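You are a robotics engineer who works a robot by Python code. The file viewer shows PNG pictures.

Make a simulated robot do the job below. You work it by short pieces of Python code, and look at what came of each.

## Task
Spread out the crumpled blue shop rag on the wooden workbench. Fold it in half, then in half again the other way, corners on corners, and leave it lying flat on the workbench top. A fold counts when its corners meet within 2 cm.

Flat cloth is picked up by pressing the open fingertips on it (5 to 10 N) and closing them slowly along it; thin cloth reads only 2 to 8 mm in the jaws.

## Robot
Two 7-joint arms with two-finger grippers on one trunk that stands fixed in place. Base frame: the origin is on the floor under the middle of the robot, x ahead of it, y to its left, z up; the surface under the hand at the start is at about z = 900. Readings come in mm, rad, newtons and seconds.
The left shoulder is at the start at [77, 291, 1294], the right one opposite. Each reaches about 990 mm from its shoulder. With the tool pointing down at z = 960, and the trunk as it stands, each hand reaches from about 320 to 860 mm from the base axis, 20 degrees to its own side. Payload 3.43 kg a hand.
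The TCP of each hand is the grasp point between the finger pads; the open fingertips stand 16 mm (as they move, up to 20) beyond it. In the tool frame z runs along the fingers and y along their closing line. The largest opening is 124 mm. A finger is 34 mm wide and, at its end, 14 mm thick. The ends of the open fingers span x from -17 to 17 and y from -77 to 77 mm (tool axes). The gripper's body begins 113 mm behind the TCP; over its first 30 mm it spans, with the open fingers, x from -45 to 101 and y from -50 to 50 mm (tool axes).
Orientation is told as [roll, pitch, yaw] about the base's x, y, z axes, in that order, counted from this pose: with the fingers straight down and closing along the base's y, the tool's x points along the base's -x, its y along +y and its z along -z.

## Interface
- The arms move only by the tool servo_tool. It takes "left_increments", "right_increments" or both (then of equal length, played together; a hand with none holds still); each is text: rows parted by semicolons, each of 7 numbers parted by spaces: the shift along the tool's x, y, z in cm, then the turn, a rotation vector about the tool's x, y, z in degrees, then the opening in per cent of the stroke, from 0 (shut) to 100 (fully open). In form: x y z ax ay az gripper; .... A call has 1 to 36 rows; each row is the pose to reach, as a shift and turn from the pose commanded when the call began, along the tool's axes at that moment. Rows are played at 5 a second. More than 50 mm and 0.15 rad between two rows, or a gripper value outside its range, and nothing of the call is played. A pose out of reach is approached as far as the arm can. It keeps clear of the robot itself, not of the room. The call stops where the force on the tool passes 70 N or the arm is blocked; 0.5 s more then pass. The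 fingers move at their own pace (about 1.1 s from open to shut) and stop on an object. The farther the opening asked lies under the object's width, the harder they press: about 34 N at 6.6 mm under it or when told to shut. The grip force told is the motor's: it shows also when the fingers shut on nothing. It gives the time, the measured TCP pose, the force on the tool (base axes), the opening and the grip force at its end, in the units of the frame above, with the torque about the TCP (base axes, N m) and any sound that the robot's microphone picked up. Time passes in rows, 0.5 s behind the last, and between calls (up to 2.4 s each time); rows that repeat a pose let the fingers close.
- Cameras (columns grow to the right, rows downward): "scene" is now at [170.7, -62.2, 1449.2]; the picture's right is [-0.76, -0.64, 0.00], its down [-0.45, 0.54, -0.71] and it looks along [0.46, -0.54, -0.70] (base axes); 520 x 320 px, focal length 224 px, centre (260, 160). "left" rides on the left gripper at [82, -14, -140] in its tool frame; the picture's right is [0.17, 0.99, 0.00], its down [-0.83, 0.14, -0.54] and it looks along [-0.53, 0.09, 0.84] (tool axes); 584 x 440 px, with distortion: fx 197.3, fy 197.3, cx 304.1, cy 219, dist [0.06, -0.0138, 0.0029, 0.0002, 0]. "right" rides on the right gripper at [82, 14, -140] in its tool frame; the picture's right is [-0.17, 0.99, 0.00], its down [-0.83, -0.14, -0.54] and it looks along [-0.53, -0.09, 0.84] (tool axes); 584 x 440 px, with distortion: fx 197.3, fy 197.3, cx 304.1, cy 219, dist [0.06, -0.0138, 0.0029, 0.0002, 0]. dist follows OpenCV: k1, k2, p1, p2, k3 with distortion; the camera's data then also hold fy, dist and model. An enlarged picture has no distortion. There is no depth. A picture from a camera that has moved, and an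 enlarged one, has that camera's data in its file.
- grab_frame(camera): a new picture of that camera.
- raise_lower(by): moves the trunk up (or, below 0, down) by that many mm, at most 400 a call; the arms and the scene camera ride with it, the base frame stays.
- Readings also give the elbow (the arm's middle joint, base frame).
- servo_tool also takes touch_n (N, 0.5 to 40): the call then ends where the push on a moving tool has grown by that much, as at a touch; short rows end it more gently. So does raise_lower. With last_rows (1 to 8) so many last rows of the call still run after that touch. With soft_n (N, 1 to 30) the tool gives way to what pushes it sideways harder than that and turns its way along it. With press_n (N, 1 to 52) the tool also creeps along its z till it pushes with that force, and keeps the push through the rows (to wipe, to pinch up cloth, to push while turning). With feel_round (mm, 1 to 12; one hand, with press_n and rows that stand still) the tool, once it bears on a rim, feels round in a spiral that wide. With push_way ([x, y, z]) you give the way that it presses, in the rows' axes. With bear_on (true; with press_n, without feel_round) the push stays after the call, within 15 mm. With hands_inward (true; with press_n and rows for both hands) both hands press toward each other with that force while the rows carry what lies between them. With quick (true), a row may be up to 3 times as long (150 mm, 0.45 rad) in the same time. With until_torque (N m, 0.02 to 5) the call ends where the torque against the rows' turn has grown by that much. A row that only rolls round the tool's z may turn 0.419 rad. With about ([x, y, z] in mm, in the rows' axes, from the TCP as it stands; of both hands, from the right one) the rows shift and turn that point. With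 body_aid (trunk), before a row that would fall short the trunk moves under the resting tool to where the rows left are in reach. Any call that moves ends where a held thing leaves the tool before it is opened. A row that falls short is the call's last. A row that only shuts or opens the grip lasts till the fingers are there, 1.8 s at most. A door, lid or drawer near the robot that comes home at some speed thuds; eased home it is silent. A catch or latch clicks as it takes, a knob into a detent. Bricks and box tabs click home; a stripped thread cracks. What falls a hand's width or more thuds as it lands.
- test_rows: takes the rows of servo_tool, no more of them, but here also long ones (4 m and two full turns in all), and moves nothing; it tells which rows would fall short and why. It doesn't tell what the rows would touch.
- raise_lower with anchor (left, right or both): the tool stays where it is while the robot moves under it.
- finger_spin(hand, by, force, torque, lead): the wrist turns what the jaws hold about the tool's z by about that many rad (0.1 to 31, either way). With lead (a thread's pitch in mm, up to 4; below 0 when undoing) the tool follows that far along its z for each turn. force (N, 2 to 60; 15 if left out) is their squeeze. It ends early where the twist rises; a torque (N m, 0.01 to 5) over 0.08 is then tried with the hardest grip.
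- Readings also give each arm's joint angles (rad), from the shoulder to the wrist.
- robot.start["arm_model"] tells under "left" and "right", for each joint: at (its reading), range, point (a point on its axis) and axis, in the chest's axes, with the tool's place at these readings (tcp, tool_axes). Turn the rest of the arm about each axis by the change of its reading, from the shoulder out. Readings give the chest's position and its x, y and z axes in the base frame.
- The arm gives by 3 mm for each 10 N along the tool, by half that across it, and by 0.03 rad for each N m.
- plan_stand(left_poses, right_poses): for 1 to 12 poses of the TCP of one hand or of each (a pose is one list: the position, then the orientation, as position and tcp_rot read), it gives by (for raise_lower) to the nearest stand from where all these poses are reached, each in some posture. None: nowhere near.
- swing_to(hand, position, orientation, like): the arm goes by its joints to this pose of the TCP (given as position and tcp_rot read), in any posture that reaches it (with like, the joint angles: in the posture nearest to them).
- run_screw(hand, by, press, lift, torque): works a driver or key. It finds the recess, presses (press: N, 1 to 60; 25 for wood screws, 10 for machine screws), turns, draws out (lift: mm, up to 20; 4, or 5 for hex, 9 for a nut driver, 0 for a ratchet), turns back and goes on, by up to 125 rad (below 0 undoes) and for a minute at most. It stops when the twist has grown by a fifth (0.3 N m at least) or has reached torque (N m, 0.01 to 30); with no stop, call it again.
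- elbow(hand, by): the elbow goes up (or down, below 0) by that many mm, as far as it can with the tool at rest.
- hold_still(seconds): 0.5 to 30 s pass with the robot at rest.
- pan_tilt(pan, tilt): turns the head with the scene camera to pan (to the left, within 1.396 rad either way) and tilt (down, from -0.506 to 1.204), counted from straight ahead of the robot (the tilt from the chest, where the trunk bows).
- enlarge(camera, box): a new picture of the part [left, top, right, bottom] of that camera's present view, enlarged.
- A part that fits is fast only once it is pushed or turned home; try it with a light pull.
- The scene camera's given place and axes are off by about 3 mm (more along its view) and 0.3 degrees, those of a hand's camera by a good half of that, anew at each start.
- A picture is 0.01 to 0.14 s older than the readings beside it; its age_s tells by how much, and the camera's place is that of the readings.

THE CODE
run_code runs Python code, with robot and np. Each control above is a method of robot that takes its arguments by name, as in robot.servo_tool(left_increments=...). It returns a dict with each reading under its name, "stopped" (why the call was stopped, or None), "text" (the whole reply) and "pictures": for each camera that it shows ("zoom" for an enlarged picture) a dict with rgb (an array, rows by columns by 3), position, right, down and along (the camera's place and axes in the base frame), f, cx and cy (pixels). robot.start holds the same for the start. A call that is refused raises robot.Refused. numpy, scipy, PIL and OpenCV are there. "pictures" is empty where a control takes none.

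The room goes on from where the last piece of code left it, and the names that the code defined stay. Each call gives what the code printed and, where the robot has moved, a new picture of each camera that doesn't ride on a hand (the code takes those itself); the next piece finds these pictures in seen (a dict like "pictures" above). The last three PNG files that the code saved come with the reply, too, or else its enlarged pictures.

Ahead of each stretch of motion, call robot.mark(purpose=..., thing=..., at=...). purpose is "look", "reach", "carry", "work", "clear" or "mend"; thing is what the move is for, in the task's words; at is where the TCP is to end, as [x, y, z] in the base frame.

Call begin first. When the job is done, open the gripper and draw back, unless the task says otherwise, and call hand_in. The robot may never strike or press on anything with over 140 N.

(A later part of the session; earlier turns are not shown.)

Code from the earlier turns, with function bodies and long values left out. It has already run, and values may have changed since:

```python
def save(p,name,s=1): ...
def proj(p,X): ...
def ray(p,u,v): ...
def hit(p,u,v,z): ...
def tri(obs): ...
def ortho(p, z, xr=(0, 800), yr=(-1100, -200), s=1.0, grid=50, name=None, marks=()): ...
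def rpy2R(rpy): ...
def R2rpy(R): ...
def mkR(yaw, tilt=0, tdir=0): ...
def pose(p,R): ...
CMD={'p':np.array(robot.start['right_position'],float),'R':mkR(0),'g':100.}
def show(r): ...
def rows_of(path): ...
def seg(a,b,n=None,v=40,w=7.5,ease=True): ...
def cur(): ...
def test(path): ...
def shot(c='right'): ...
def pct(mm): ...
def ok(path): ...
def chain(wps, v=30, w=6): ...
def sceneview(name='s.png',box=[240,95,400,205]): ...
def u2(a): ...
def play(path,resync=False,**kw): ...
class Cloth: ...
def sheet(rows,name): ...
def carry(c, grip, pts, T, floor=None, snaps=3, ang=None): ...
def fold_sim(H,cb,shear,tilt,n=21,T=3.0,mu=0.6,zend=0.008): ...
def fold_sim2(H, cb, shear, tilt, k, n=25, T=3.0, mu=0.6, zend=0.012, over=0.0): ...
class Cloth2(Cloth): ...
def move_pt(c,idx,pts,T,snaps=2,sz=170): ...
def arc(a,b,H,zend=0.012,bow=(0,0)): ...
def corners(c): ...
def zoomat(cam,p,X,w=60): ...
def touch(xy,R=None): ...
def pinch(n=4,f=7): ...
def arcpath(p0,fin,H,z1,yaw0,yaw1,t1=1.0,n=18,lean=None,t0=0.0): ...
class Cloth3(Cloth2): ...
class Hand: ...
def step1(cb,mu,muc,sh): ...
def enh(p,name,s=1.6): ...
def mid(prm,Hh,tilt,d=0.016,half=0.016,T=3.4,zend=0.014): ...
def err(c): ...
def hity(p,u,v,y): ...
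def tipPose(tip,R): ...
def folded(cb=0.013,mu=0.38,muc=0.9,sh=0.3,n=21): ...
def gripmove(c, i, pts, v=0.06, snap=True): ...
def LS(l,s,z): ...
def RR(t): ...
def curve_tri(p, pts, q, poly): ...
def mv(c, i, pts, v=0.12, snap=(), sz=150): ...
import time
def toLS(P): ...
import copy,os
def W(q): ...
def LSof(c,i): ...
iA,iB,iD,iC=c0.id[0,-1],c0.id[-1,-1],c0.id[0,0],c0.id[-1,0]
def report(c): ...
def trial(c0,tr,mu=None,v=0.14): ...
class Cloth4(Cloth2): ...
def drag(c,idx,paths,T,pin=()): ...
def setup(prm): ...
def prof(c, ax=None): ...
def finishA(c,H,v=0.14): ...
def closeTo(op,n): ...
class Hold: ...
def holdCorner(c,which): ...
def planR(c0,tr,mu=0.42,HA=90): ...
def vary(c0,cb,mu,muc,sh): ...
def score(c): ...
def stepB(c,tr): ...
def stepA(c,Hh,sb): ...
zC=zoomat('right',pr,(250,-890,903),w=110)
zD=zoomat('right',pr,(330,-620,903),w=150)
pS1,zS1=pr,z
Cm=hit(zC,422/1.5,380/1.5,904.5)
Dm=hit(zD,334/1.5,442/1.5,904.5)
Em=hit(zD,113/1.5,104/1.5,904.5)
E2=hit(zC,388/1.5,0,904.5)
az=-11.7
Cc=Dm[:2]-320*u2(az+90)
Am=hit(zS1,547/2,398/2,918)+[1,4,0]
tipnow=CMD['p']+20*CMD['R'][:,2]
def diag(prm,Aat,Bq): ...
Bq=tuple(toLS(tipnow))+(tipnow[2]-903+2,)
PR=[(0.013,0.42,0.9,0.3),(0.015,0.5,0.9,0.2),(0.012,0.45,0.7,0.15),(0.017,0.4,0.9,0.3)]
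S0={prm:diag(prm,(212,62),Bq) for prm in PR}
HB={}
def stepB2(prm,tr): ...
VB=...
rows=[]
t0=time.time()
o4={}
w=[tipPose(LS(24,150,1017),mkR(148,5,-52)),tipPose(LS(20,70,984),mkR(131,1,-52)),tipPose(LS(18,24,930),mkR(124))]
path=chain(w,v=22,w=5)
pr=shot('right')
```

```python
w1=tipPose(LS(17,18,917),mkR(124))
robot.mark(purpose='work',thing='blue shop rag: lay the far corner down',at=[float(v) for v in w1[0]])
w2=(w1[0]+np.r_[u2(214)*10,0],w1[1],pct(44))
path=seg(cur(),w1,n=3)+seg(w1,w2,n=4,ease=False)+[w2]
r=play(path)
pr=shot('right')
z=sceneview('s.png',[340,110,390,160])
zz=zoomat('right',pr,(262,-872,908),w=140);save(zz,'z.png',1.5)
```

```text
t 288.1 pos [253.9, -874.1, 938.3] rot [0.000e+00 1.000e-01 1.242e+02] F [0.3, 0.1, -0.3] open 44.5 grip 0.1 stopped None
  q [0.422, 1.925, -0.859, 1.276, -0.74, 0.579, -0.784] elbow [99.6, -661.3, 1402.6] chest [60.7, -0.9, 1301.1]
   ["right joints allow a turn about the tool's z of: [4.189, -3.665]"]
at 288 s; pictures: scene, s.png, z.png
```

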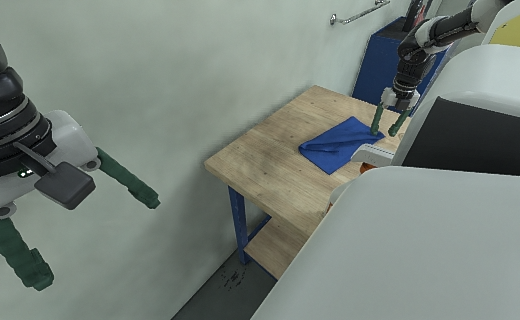

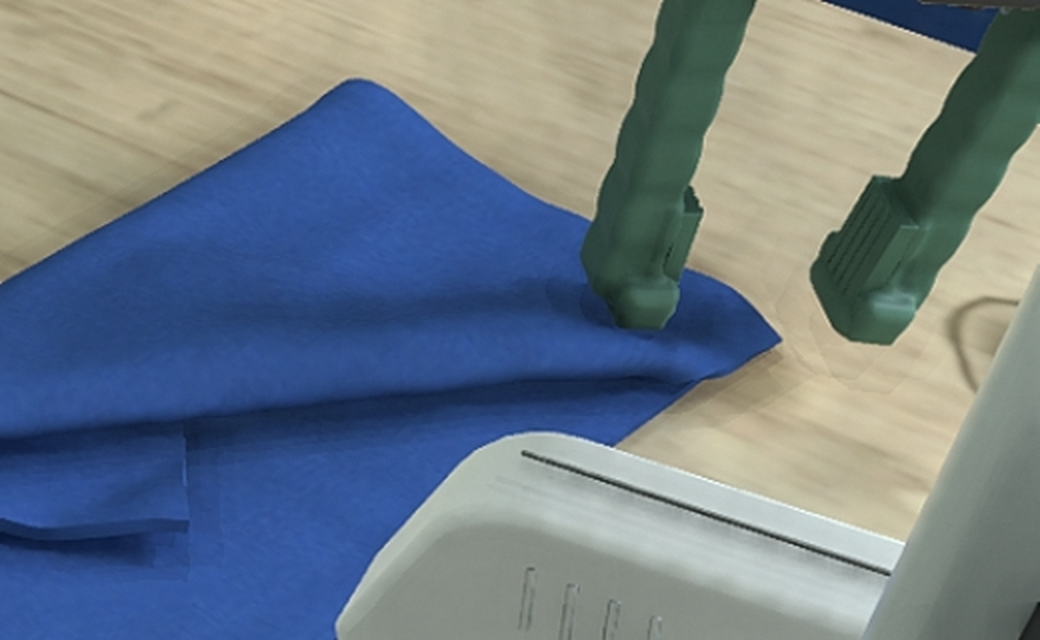

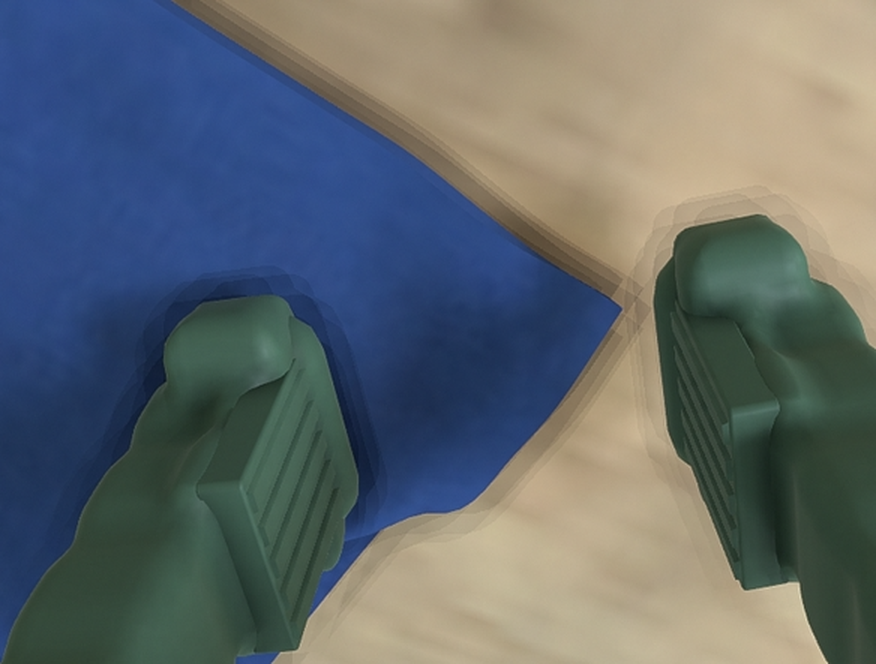

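```python
Bm,res=tri([(z,780/2,340/2),(zz,620/1.5,308/1.5)]);print('B',Bm.round(1),res,toLS(Bm),toLS(hit(zz,620/1.5,308/1.5,909)))
Am=hit(z,188/2,522/2,918)+[1,4,0];print('A',Am,toLS(Am))
p,R,g=cur()
bA=u2(170);tgt=np.r_[Am[:2]-8*bA,975]
robot.mark(purpose='reach',thing='blue shop rag: near corner A',at=[float(v) for v in tgt])
path=chain([(p+[0,0,25],R,g),((285,-800,995),mkR(105),pct(50)),(tgt,mkR(80),pct(54))],v=28,w=6)
print(len(path));test(path)
r=play(path)
pr=shot('right');save(pr,'r.png',2);pA1=pr
z=sceneview('s.png',[290,100,390,190]);zA1=z
zz=zoomat('right',pr,Am,w=150);save(zz,'z.png',1.5);zzA1=zz
```

```text
B [ 238.6 -886.2  906.3] [array([-0.8, -0.2]), array([1.6, 0.4])] [-4.2 -3.7] [-4.9 -2.4]
A [ 334.51764301 -679.66639005  918.        ] [217.6  48.4]
11
TEST every row is in reach
t 290.9 pos [339.1, -679.8, 976.8] rot [ 0.1  0.2 80.2] F [0.5, -0.2, 0.5] open 53.2 grip 0.1 stopped None
  q [0.634, 1.944, -0.571, 1.874, -1.077, 0.232, 0.398] elbow [85.3, -654.6, 1418.4] chest [60.6, -0.7, 1301.1]
   ["right joints allow a turn about the tool's z of: [2.618, -3.665]"]
at 291 s; pictures: scene, r.png, s.png, z.png
```

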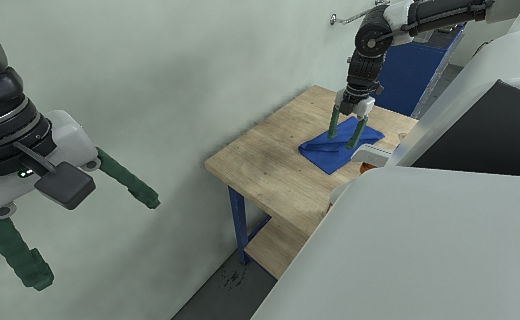

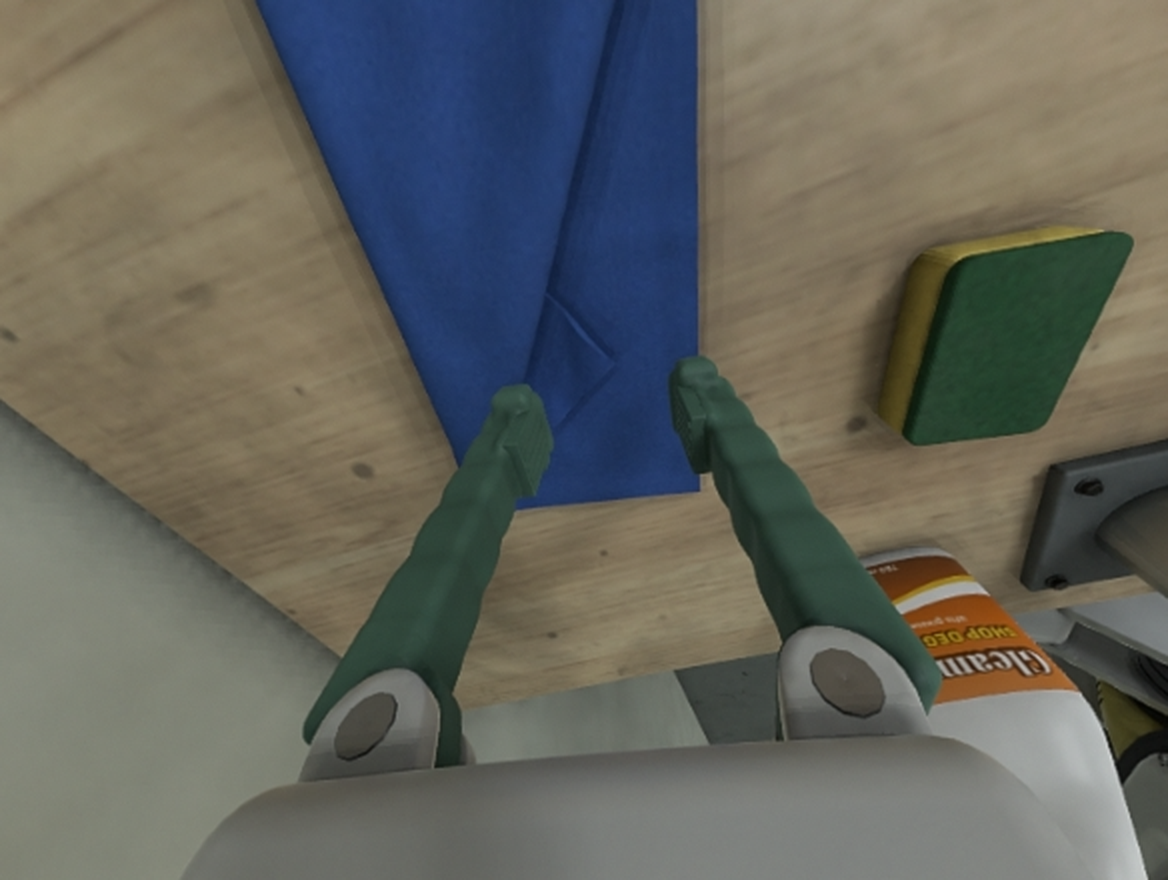

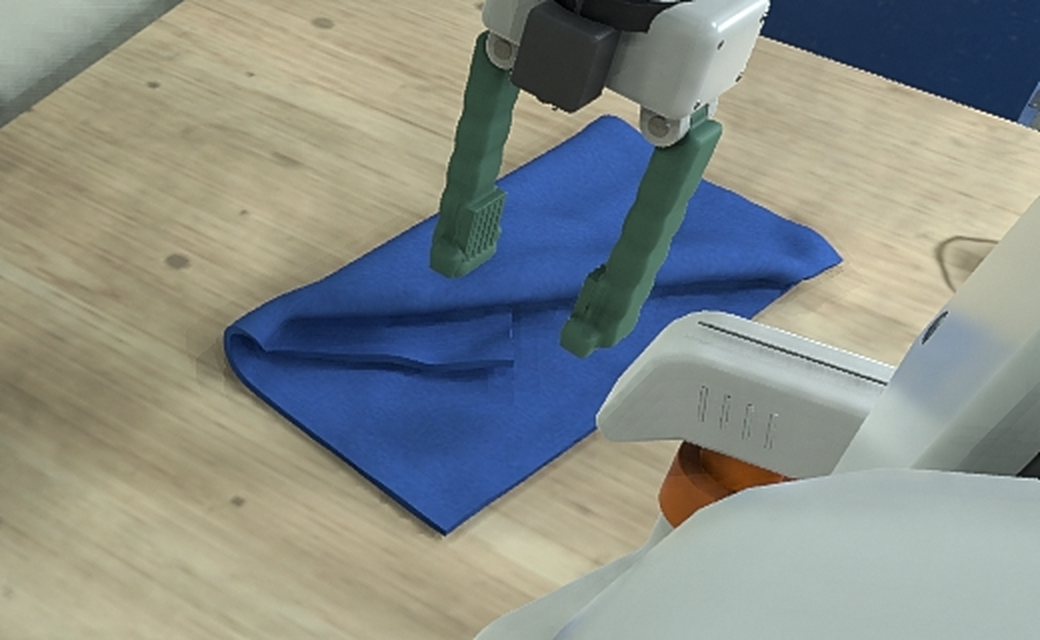

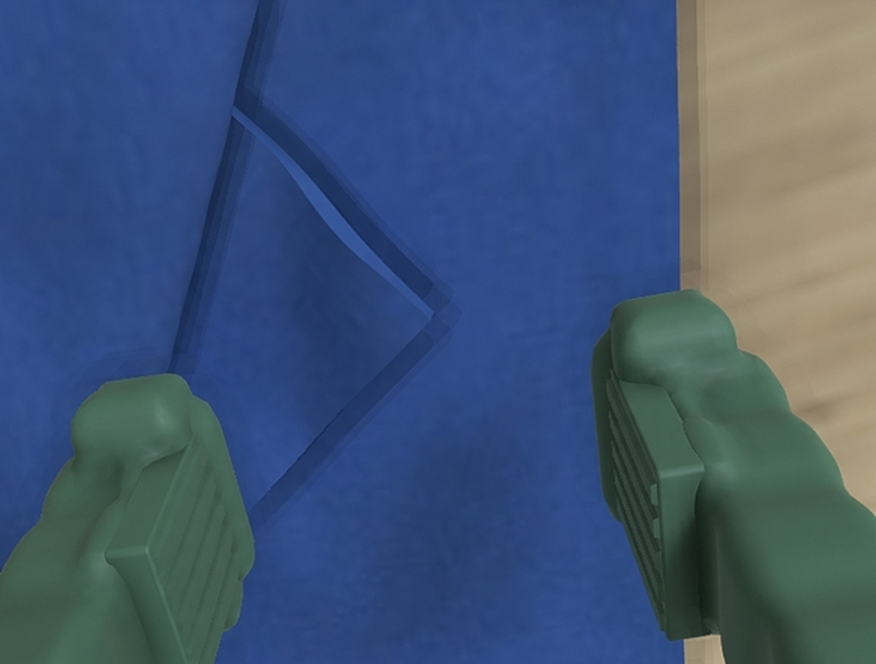

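```python
Am,res=tri([(zA1,513/2,362/2),(zzA1,433/1.5,313/1.5)]);print('A',Am.round(1),res,toLS(Am))
Dm=hit(pA1,699/2,491/2,904.5);print('D',Dm,toLS(Dm))
S1={prm:stepB2(prm,[(22,150,115,-25,0),(20,70,80,-42,0),(17,17,12,-45,0)]) for prm in PR}
print([(score(c),LSof(c,iB).tolist()) for c in S1.values()])
HA={prm:holdCorner(copy.deepcopy(c),'A') for prm,c in S1.items()}
def stepA2(prm,tr):
    H=copy.deepcopy(HA[prm]);c=H.c;q=H.q;ph=-135 if q[3]<0 else 225
    H.go([(q[0]+10,q[1]+0,35,q[3],0)]+[tuple(t)+(ph,0) for t in tr],v=170);d=LSof(c,iD)
    H.go([(d[0]-22,d[1]+22,12,ph,0)]);c.run(0.5);return c
VA=dict(a=[(270,70,95),(290,35,60)],b=[(275,50,80),(300,20,50)],c=[(275,100,90),(295,50,65)],d=[(270,40,85),(295,10,45)],e=[(285,70,70),(310,35,45)])
rows=[];t0=time.time()
for k,tr in VA.items():
    row=[];sc=[]
    for prm in PR:
        c2=stepA2(prm,tr);row+=[c2.draw(170,-0.08,0.4),prof(c2)];sc.append(score(c2))
    print(k,sc,round(time.time()-t0));rows.append(row)
sheet(rows,'sim.png')
```

```text
A [ 334.1 -683.6  917.5] [array([-0.6, -0.3]), array([ 1.9, -1.1])] [213.6  48.7]
D [ 311.37401253 -570.89462551  904.5       ] [319.4   3.7]
[([120, 28, 147, 136, 47], [7, 26, 4]), ([130, 40, 149, 137, 42], [7, 39, 4]), ([129, 1, 149, 140, 41], [1, -2, 12]), ([120, 23, 145, 143, 47], [3, 21, 4])]
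a [[2, 31, 32, 158, 19], [2, 41, 41, 159, 19], [4, 3, 4, 159, 6], [2, 32, 33, 159, 19]] 24
b [[3, 31, 31, 158, 19], [3, 39, 39, 156, 19], [4, 4, 4, 159, 5], [3, 27, 28, 152, 19]] 44
c [[5, 31, 32, 157, 19], [5, 46, 46, 159, 19], [13, 6, 13, 159, 19], [2, 34, 35, 159, 19]] 66
d [[4, 26, 27, 150, 19], [5, 37, 37, 154, 19], [4, 3, 4, 155, 10], [4, 24, 25, 150, 19]] 84
e [[4, 30, 50, 148, 35], [8, 40, 40, 155, 19], [14, 15, 15, 150, 14], [12, 30, 31, 154, 19]] 101
at 291 s; pictures: sim.png
```

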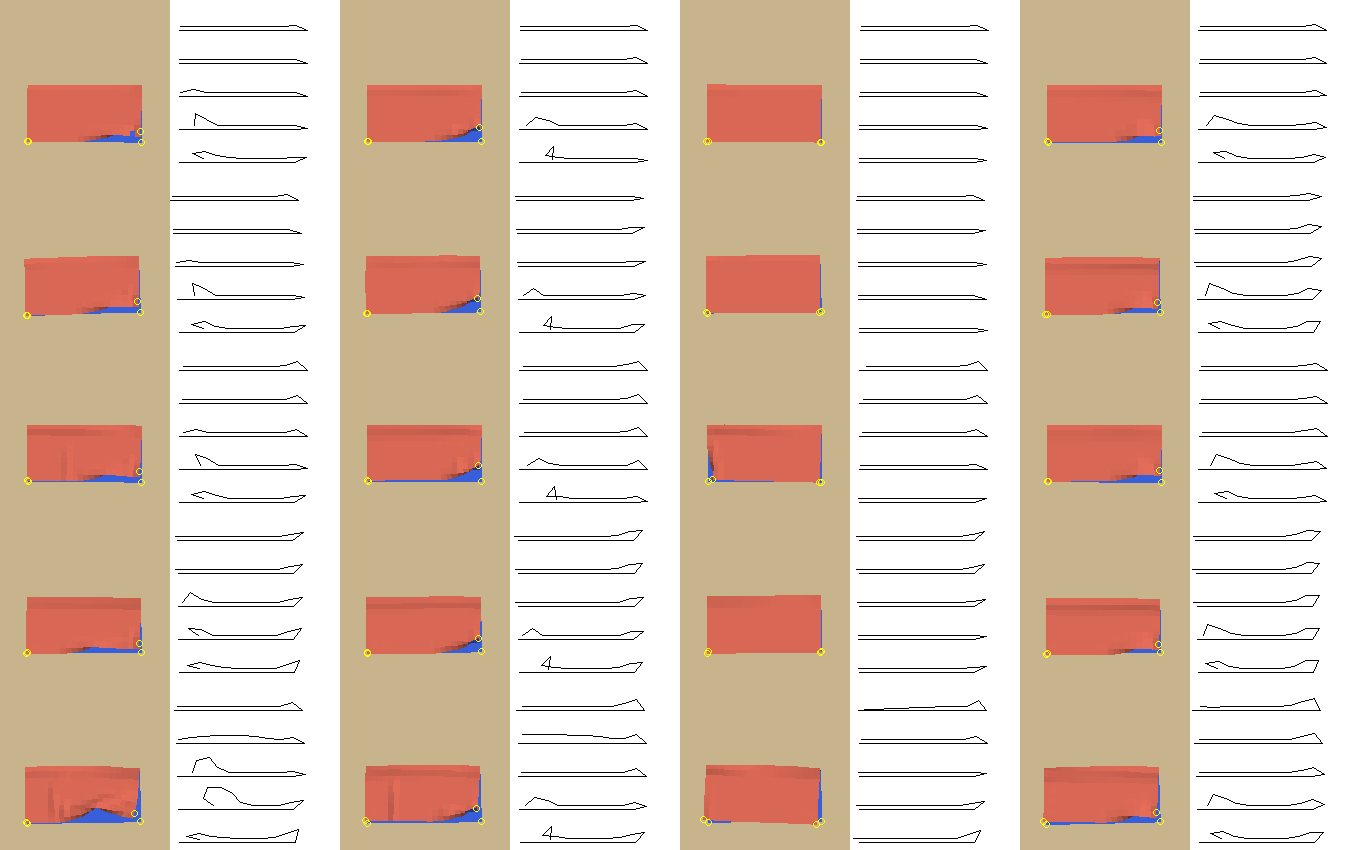

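```python
Ah=hit(zzA1,433/1.5,313/1.5,917.5);e1=hit(zzA1,235/1.5,112/1.5,909);e2=hit(zzA1,255/1.5,505/1.5,909)
a1=np.degrees(np.arctan2(*(e1-Ah)[1::-1]));a2=np.degrees(np.arctan2(*(e2-Ah)[1::-1]));print(Ah,a1,a2,(a1+a2)/2+180)
bd=float(np.clip((a1+a2)/2+180,160,185));b=u2(bd);R=mkR(bd-90)
xy=Ah[:2]-4*b
robot.mark(purpose='reach',thing='blue shop rag: near corner A',at=[float(xy[0]),float(xy[1]),926.])
r=play(seg(cur(),(np.r_[xy,934],R,pct(44)),v=16))
p,R,g=cur()
r=play(seg(cur(),(np.r_[xy,922],R,g),n=4,ease=False),touch_n=2)
pr=shot('right')
zz=zoomat('right',pr,np.r_[xy,912],w=150);save(zz,'z.png',1.5)
```

```text
[ 334.68431086 -683.50067987  917.5       ] -63.44544588235888 31.981365015469407 164.26795956655525
t 292.5 pos [338.0, -683.5, 934.3] rot [ 0.3 -0.1 74.1] F [-0.1, -0.4, 0.3] open 44.4 grip 0.0 stopped None
  q [0.607, 1.866, -0.6, 1.831, -1.047, 0.171, 0.475] elbow [92.0, -665.1, 1391.0] chest [60.7, -0.8, 1301.1]
   ["right joints allow a turn about the tool's z of: [2.618, -3.665]"]
t 294.0 pos [337.3, -684.5, 926.5] rot [ 0.2 -0.1 74.1] F [0.1, 0.2, 1.7] open 44.4 grip 0.0 stopped stopped in row 4 (right hand): the force on the tool changed by as much as was asked; the commanded pose now lies on the row's line, as far along as the tool got
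  q [0.6, 1.852, -0.609, 1.824, -1.037, 0.157, 0.469] elbow [93.4, -667.2, 1382.6] chest [60.7, -0.6, 1301.1]
   ["right joints allow a turn about the tool's z of: [2.618, -3.665]", "stopped in row 4 (right hand): the force on the tool changed by as much as was asked; the commanded pose now lies on the row's line, as far along as the tool got"]
at 294 s; pictures: scene, z.png
```

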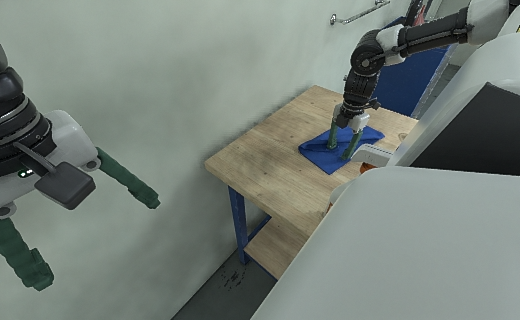

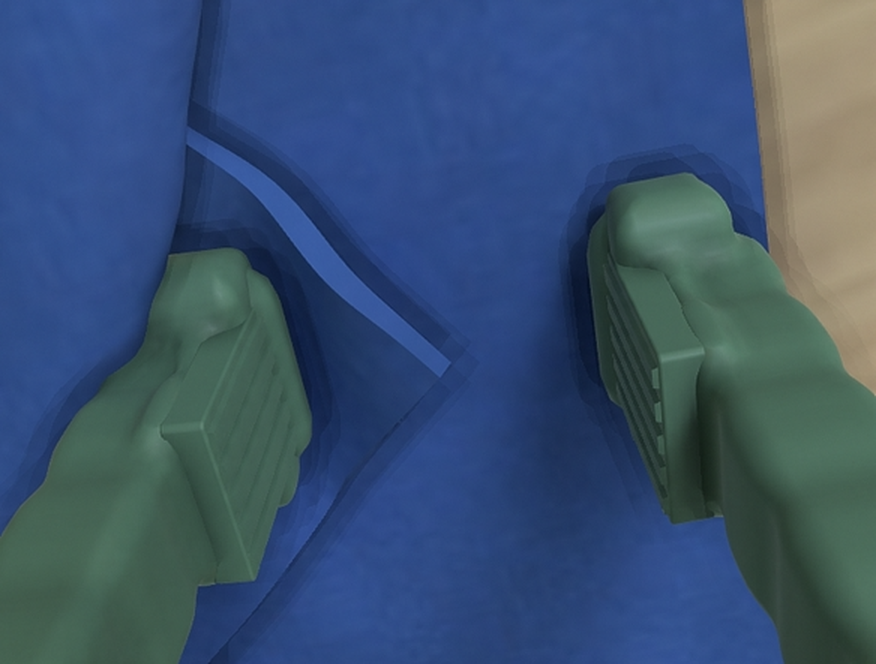

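```python
p,R,g=cur()
q=p.copy();q[:2]-=b*20.5
robot.mark(purpose='work',thing='blue shop rag: pinch near corner A',at=[float(v) for v in q])
r=play(seg(cur(),(q,R,0),n=7,ease=False)+[(q,R,0)]*2)
l0,s0=toLS(q);print(l0,s0)
if 1.5<r['right_opening']<6:
    w=[tipPose(LS(l0+14,s0-4,940),mkR(68)),tipPose(LS(272,64,990),mkR(48)),tipPose(LS(292,36,962),mkR(38))]
    robot.mark(purpose='work',thing='blue shop rag: first fold, near corner onto corner',at=[float(v) for v in w[-1][0]])
    r=play(chain(w,v=18,w=5))
pr=shot('right');save(pr,'r.png',2)
z=sceneview('s.png',[290,100,390,190])
ortho(pr,903,xr=(200,650),yr=(-950,-500),s=2,name='o.png')
```

```text
t 295.8 pos [357.0, -688.3, 924.8] rot [-0.1 -0.2 74.1] F [-0.4, -0.4, 0.2] open 2.4 grip 34.3 stopped None
  q [0.543, 1.787, -0.475, 1.756, -1.124, 0.143, 0.435] elbow [104.1, -669.5, 1364.7] chest [60.6, -0.7, 1301.1]
   ["right joints allow a turn about the tool's z of: [2.618, -3.84]"]
212.1 73.8
t 298.6 pos [335.3, -602.0, 981.3] rot [-0.2 -0.3 38.2] F [-0.2, 0.5, -0.3] open 1.8 grip 34.2 stopped None
  q [0.693, 1.906, -0.504, 2.108, -1.164, 0.14, 1.353] elbow [80.0, -662.1, 1408.8] chest [59.7, -0.2, 1303.2]
   ["right joints allow a turn about the tool's z of: [1.571, -4.363]"]
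at 301 s; pictures: scene, r.png, s.png, o.png
```

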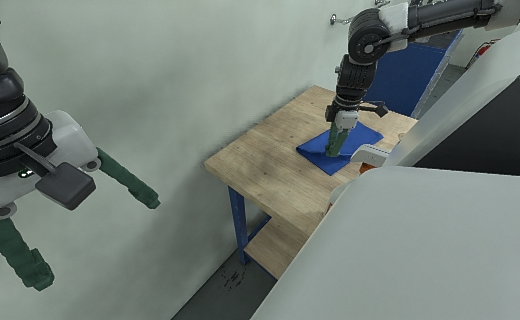

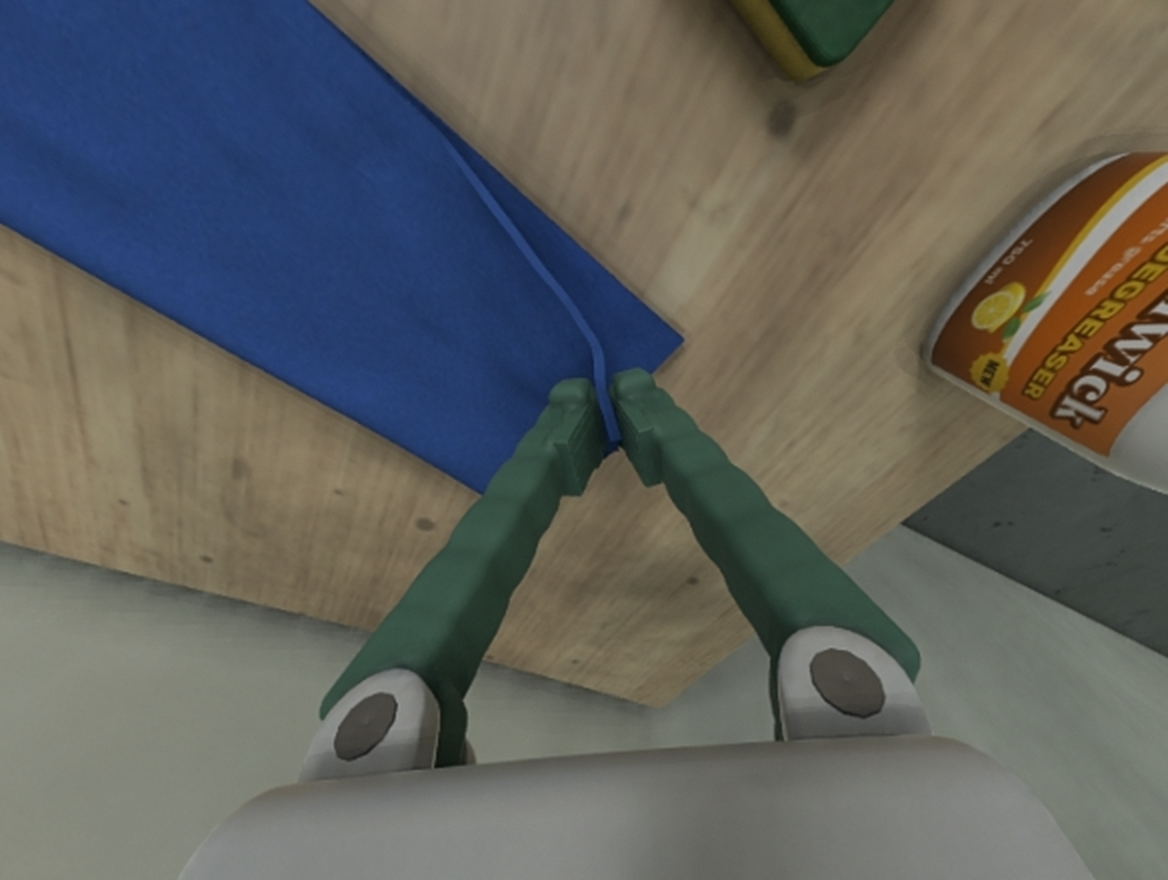

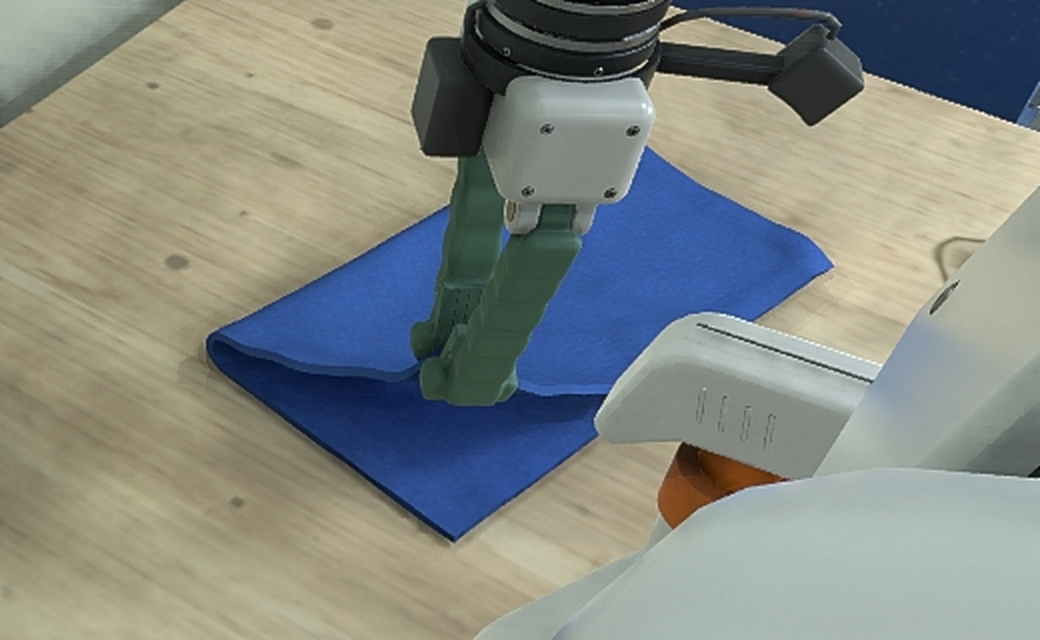

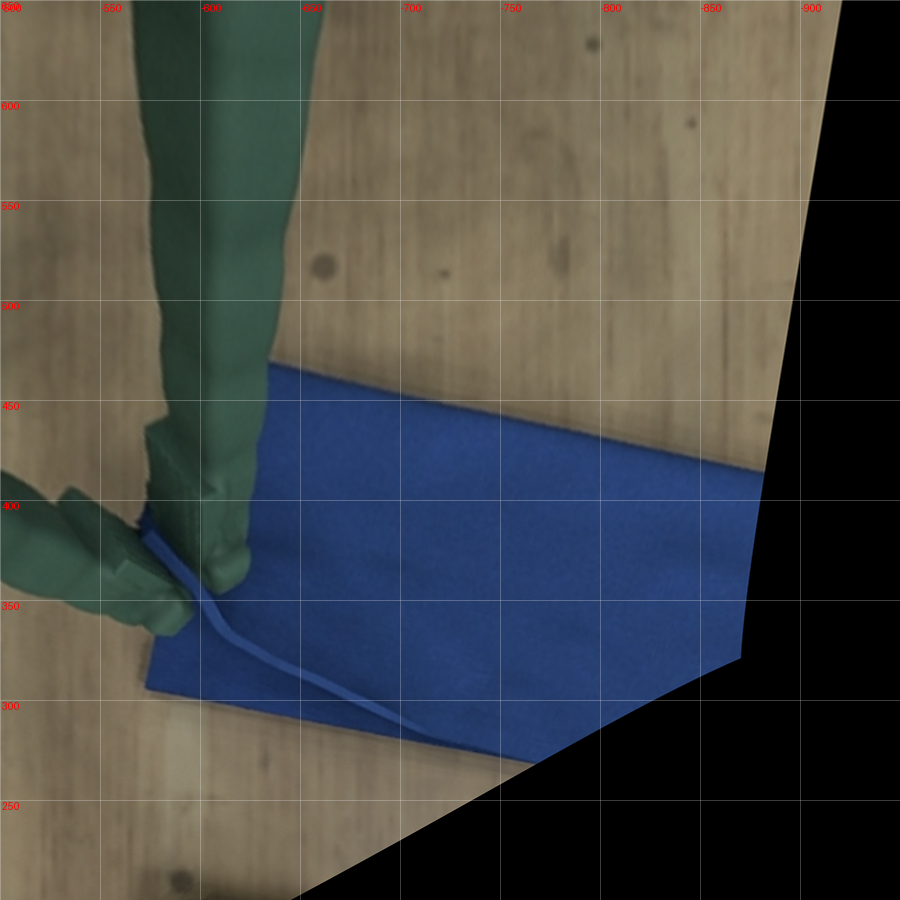

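```python
Dm=hit(pr,683/2,340/2,904.5);Dm2=hit(z,454/2,539/2,904.5);print(Dm,Dm2,toLS(Dm))
Cc=Dm[:2]-320*u2(az+90)
w1=tipPose(LS(301,21,914),mkR(34))
robot.mark(purpose='work',thing='blue shop rag: lay the near corner down',at=[float(v) for v in w1[0]])
w2=(w1[0]+np.r_[u2(124)*13,-2],w1[1],pct(40))
path=seg(cur(),w1,n=5)+seg(w1,w2,n=4,ease=False)+[w2]
r=play(path)
pr=shot('right');save(pr,'r.png',2)
z=sceneview('s.png',[290,100,390,190])
zz=zoomat('right',pr,(318,-585,908),w=140);save(zz,'z.png',1.5)
```

```text
[ 306.10647992 -572.91475594  904.5       ] [ 304.14288776 -572.62528139  904.5       ] [316.3  -1.1]
t 303.3 pos [312.7, -584.7, 932.3] rot [-0.2  0.  34. ] F [-0.3, 0.4, 0.4] open 40.3 grip 0.1 stopped None
  q [0.684, 1.861, -0.63, 2.168, -1.07, 0.01, 1.456] elbow [80.2, -664.6, 1387.5] chest [59.6, -0.0, 1303.2]
   ["right joints allow a turn about the tool's z of: [1.571, -4.538]"]
at 303 s; pictures: scene, r.png, s.png, z.png
```

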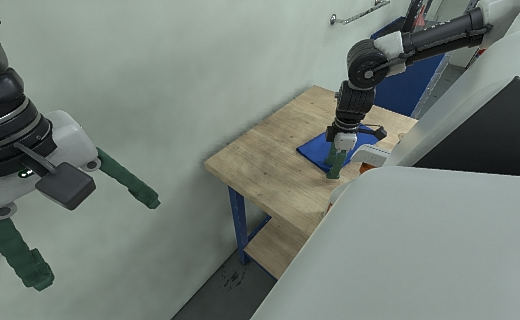

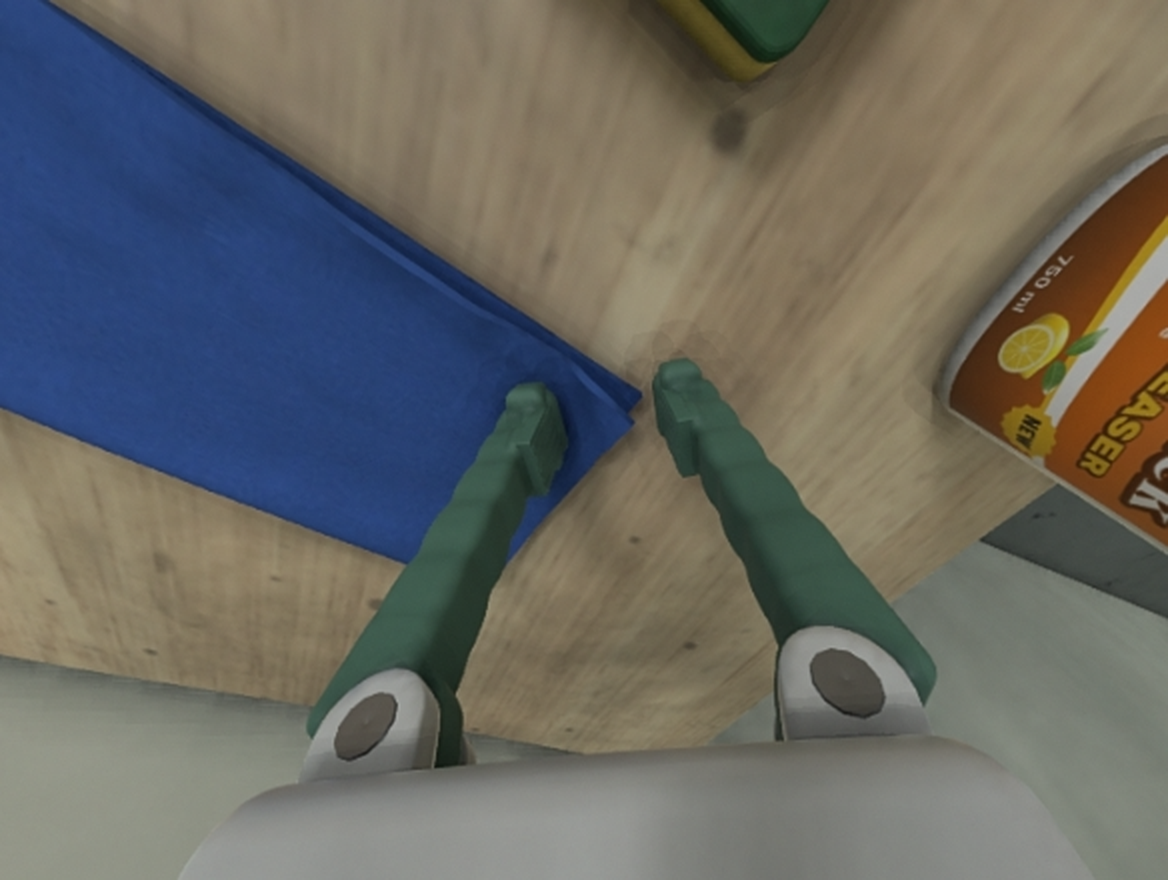

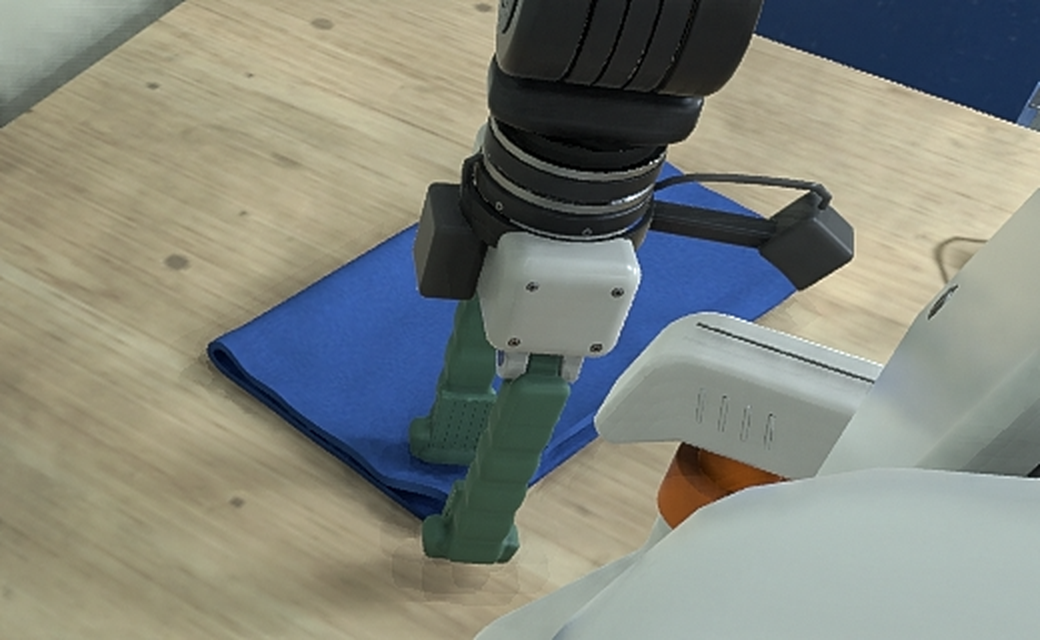

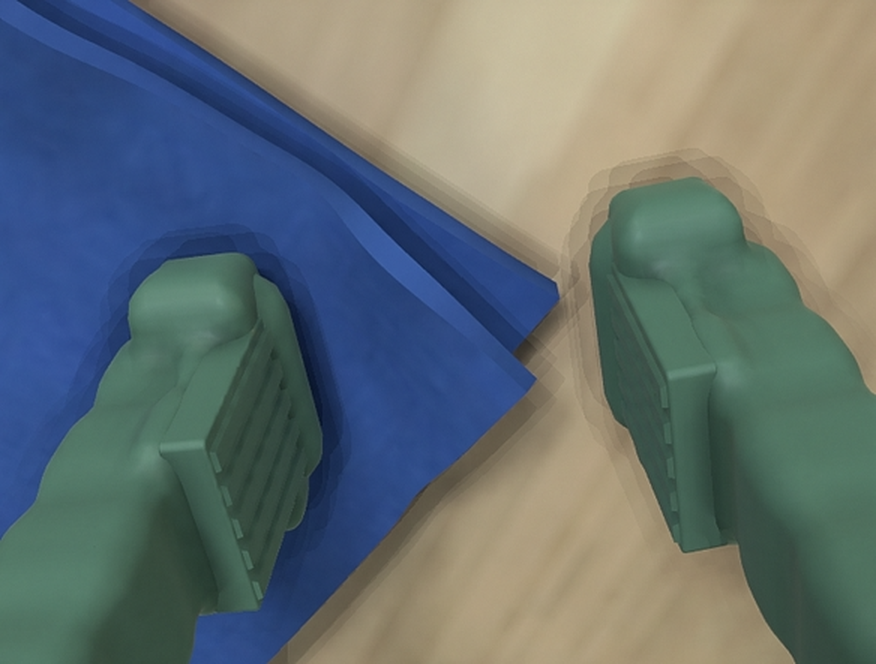

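```python
p,R,g=cur()
tgt=np.array(LS(292,82,985));R2=mkR(az)
robot.mark(purpose='reach',thing='blue shop rag: near end of the folded strip',at=[float(v) for v in tgt])
path=chain([(p+[2,-2,22],R,g),(tgt,R2,pct(38))],v=22,w=6)
print(len(path));test(path)
r=play(path)
pr=shot('right');save(pr,'r.png',2);pF1=pr
z=sceneview('s.png',[290,100,390,190]);zF1=z
ortho(pr,906,xr=(200,650),yr=(-950,-500),s=2,name='o.png')
```

```text
10
TEST every row is in reach
t 306.0 pos [378.3, -614.8, 983.5] rot [ -0.2   0.  -11.6] F [-0.8, 0.0, 0.1] open 38.7 grip 0.2 stopped None
  q [0.372, 1.899, -0.19, 1.969, -1.168, 0.183, 2.194] elbow [122.4, -657.0, 1407.7] chest [59.3, -0.3, 1303.5]
   ["right joints allow a turn about the tool's z of: [0.873, -5.411]"]
at 306 s; pictures: scene, r.png, s.png, o.png
```

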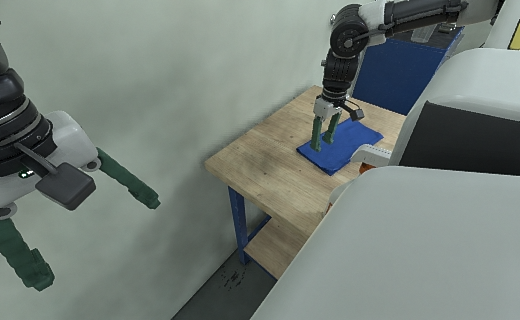

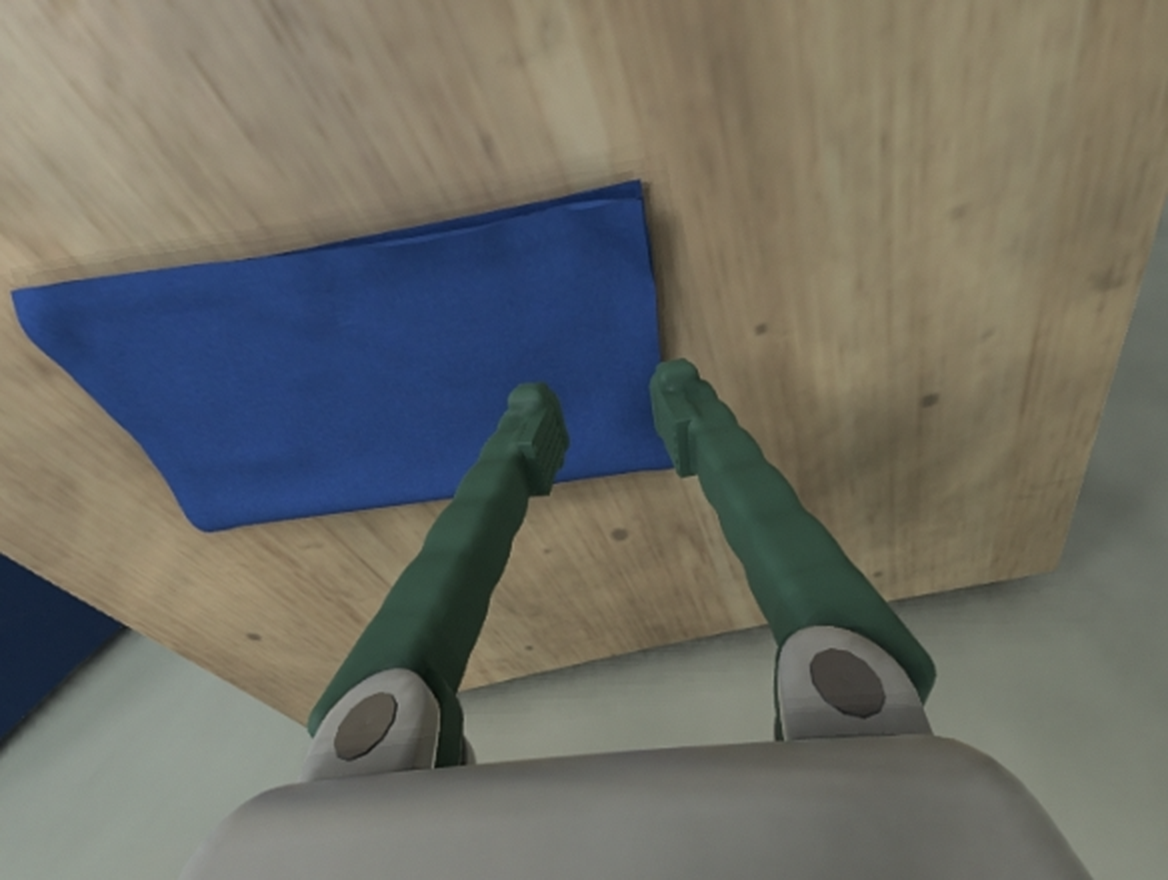

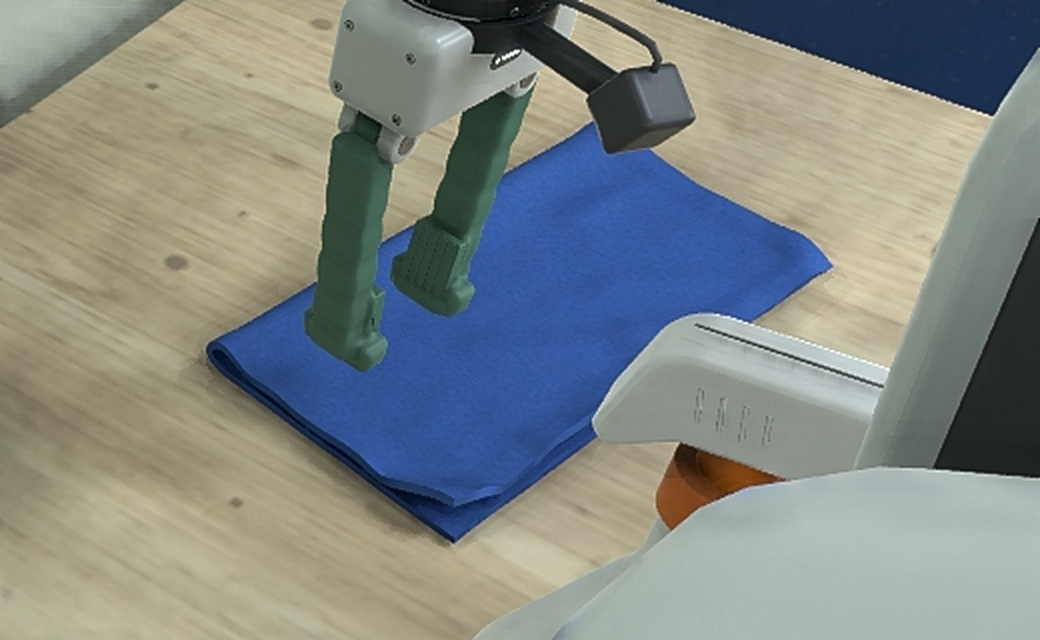

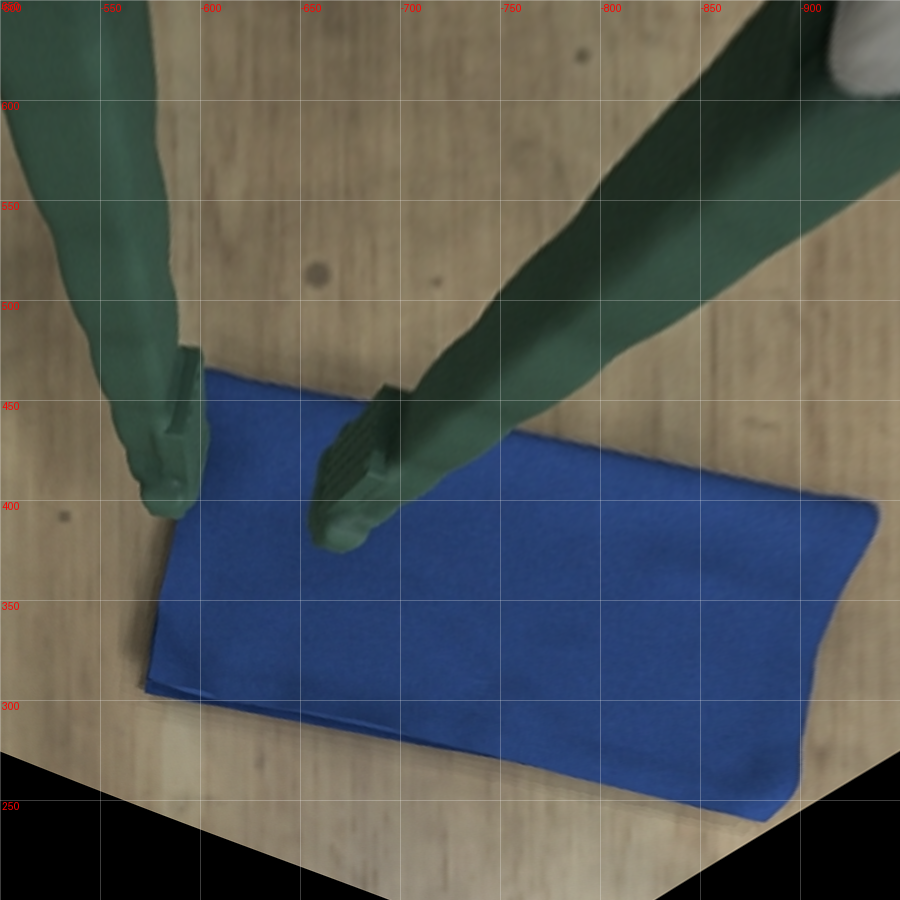

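```python
zA=zoomat('right',pF1,(308,-577,908),w=60);save(zA,'z1.png',1.5)
zB=robot.enlarge(camera='right',box=[0,120,70,173])['pictures']['zoom'];save(zB,'z2.png',1.5)
zs=zoomat('scene',seen['scene'],(320,-590,908),w=45);save(zs,'z3.png',2)
```

```text
at 306 s; pictures: z1.png, z2.png, z3.png
```

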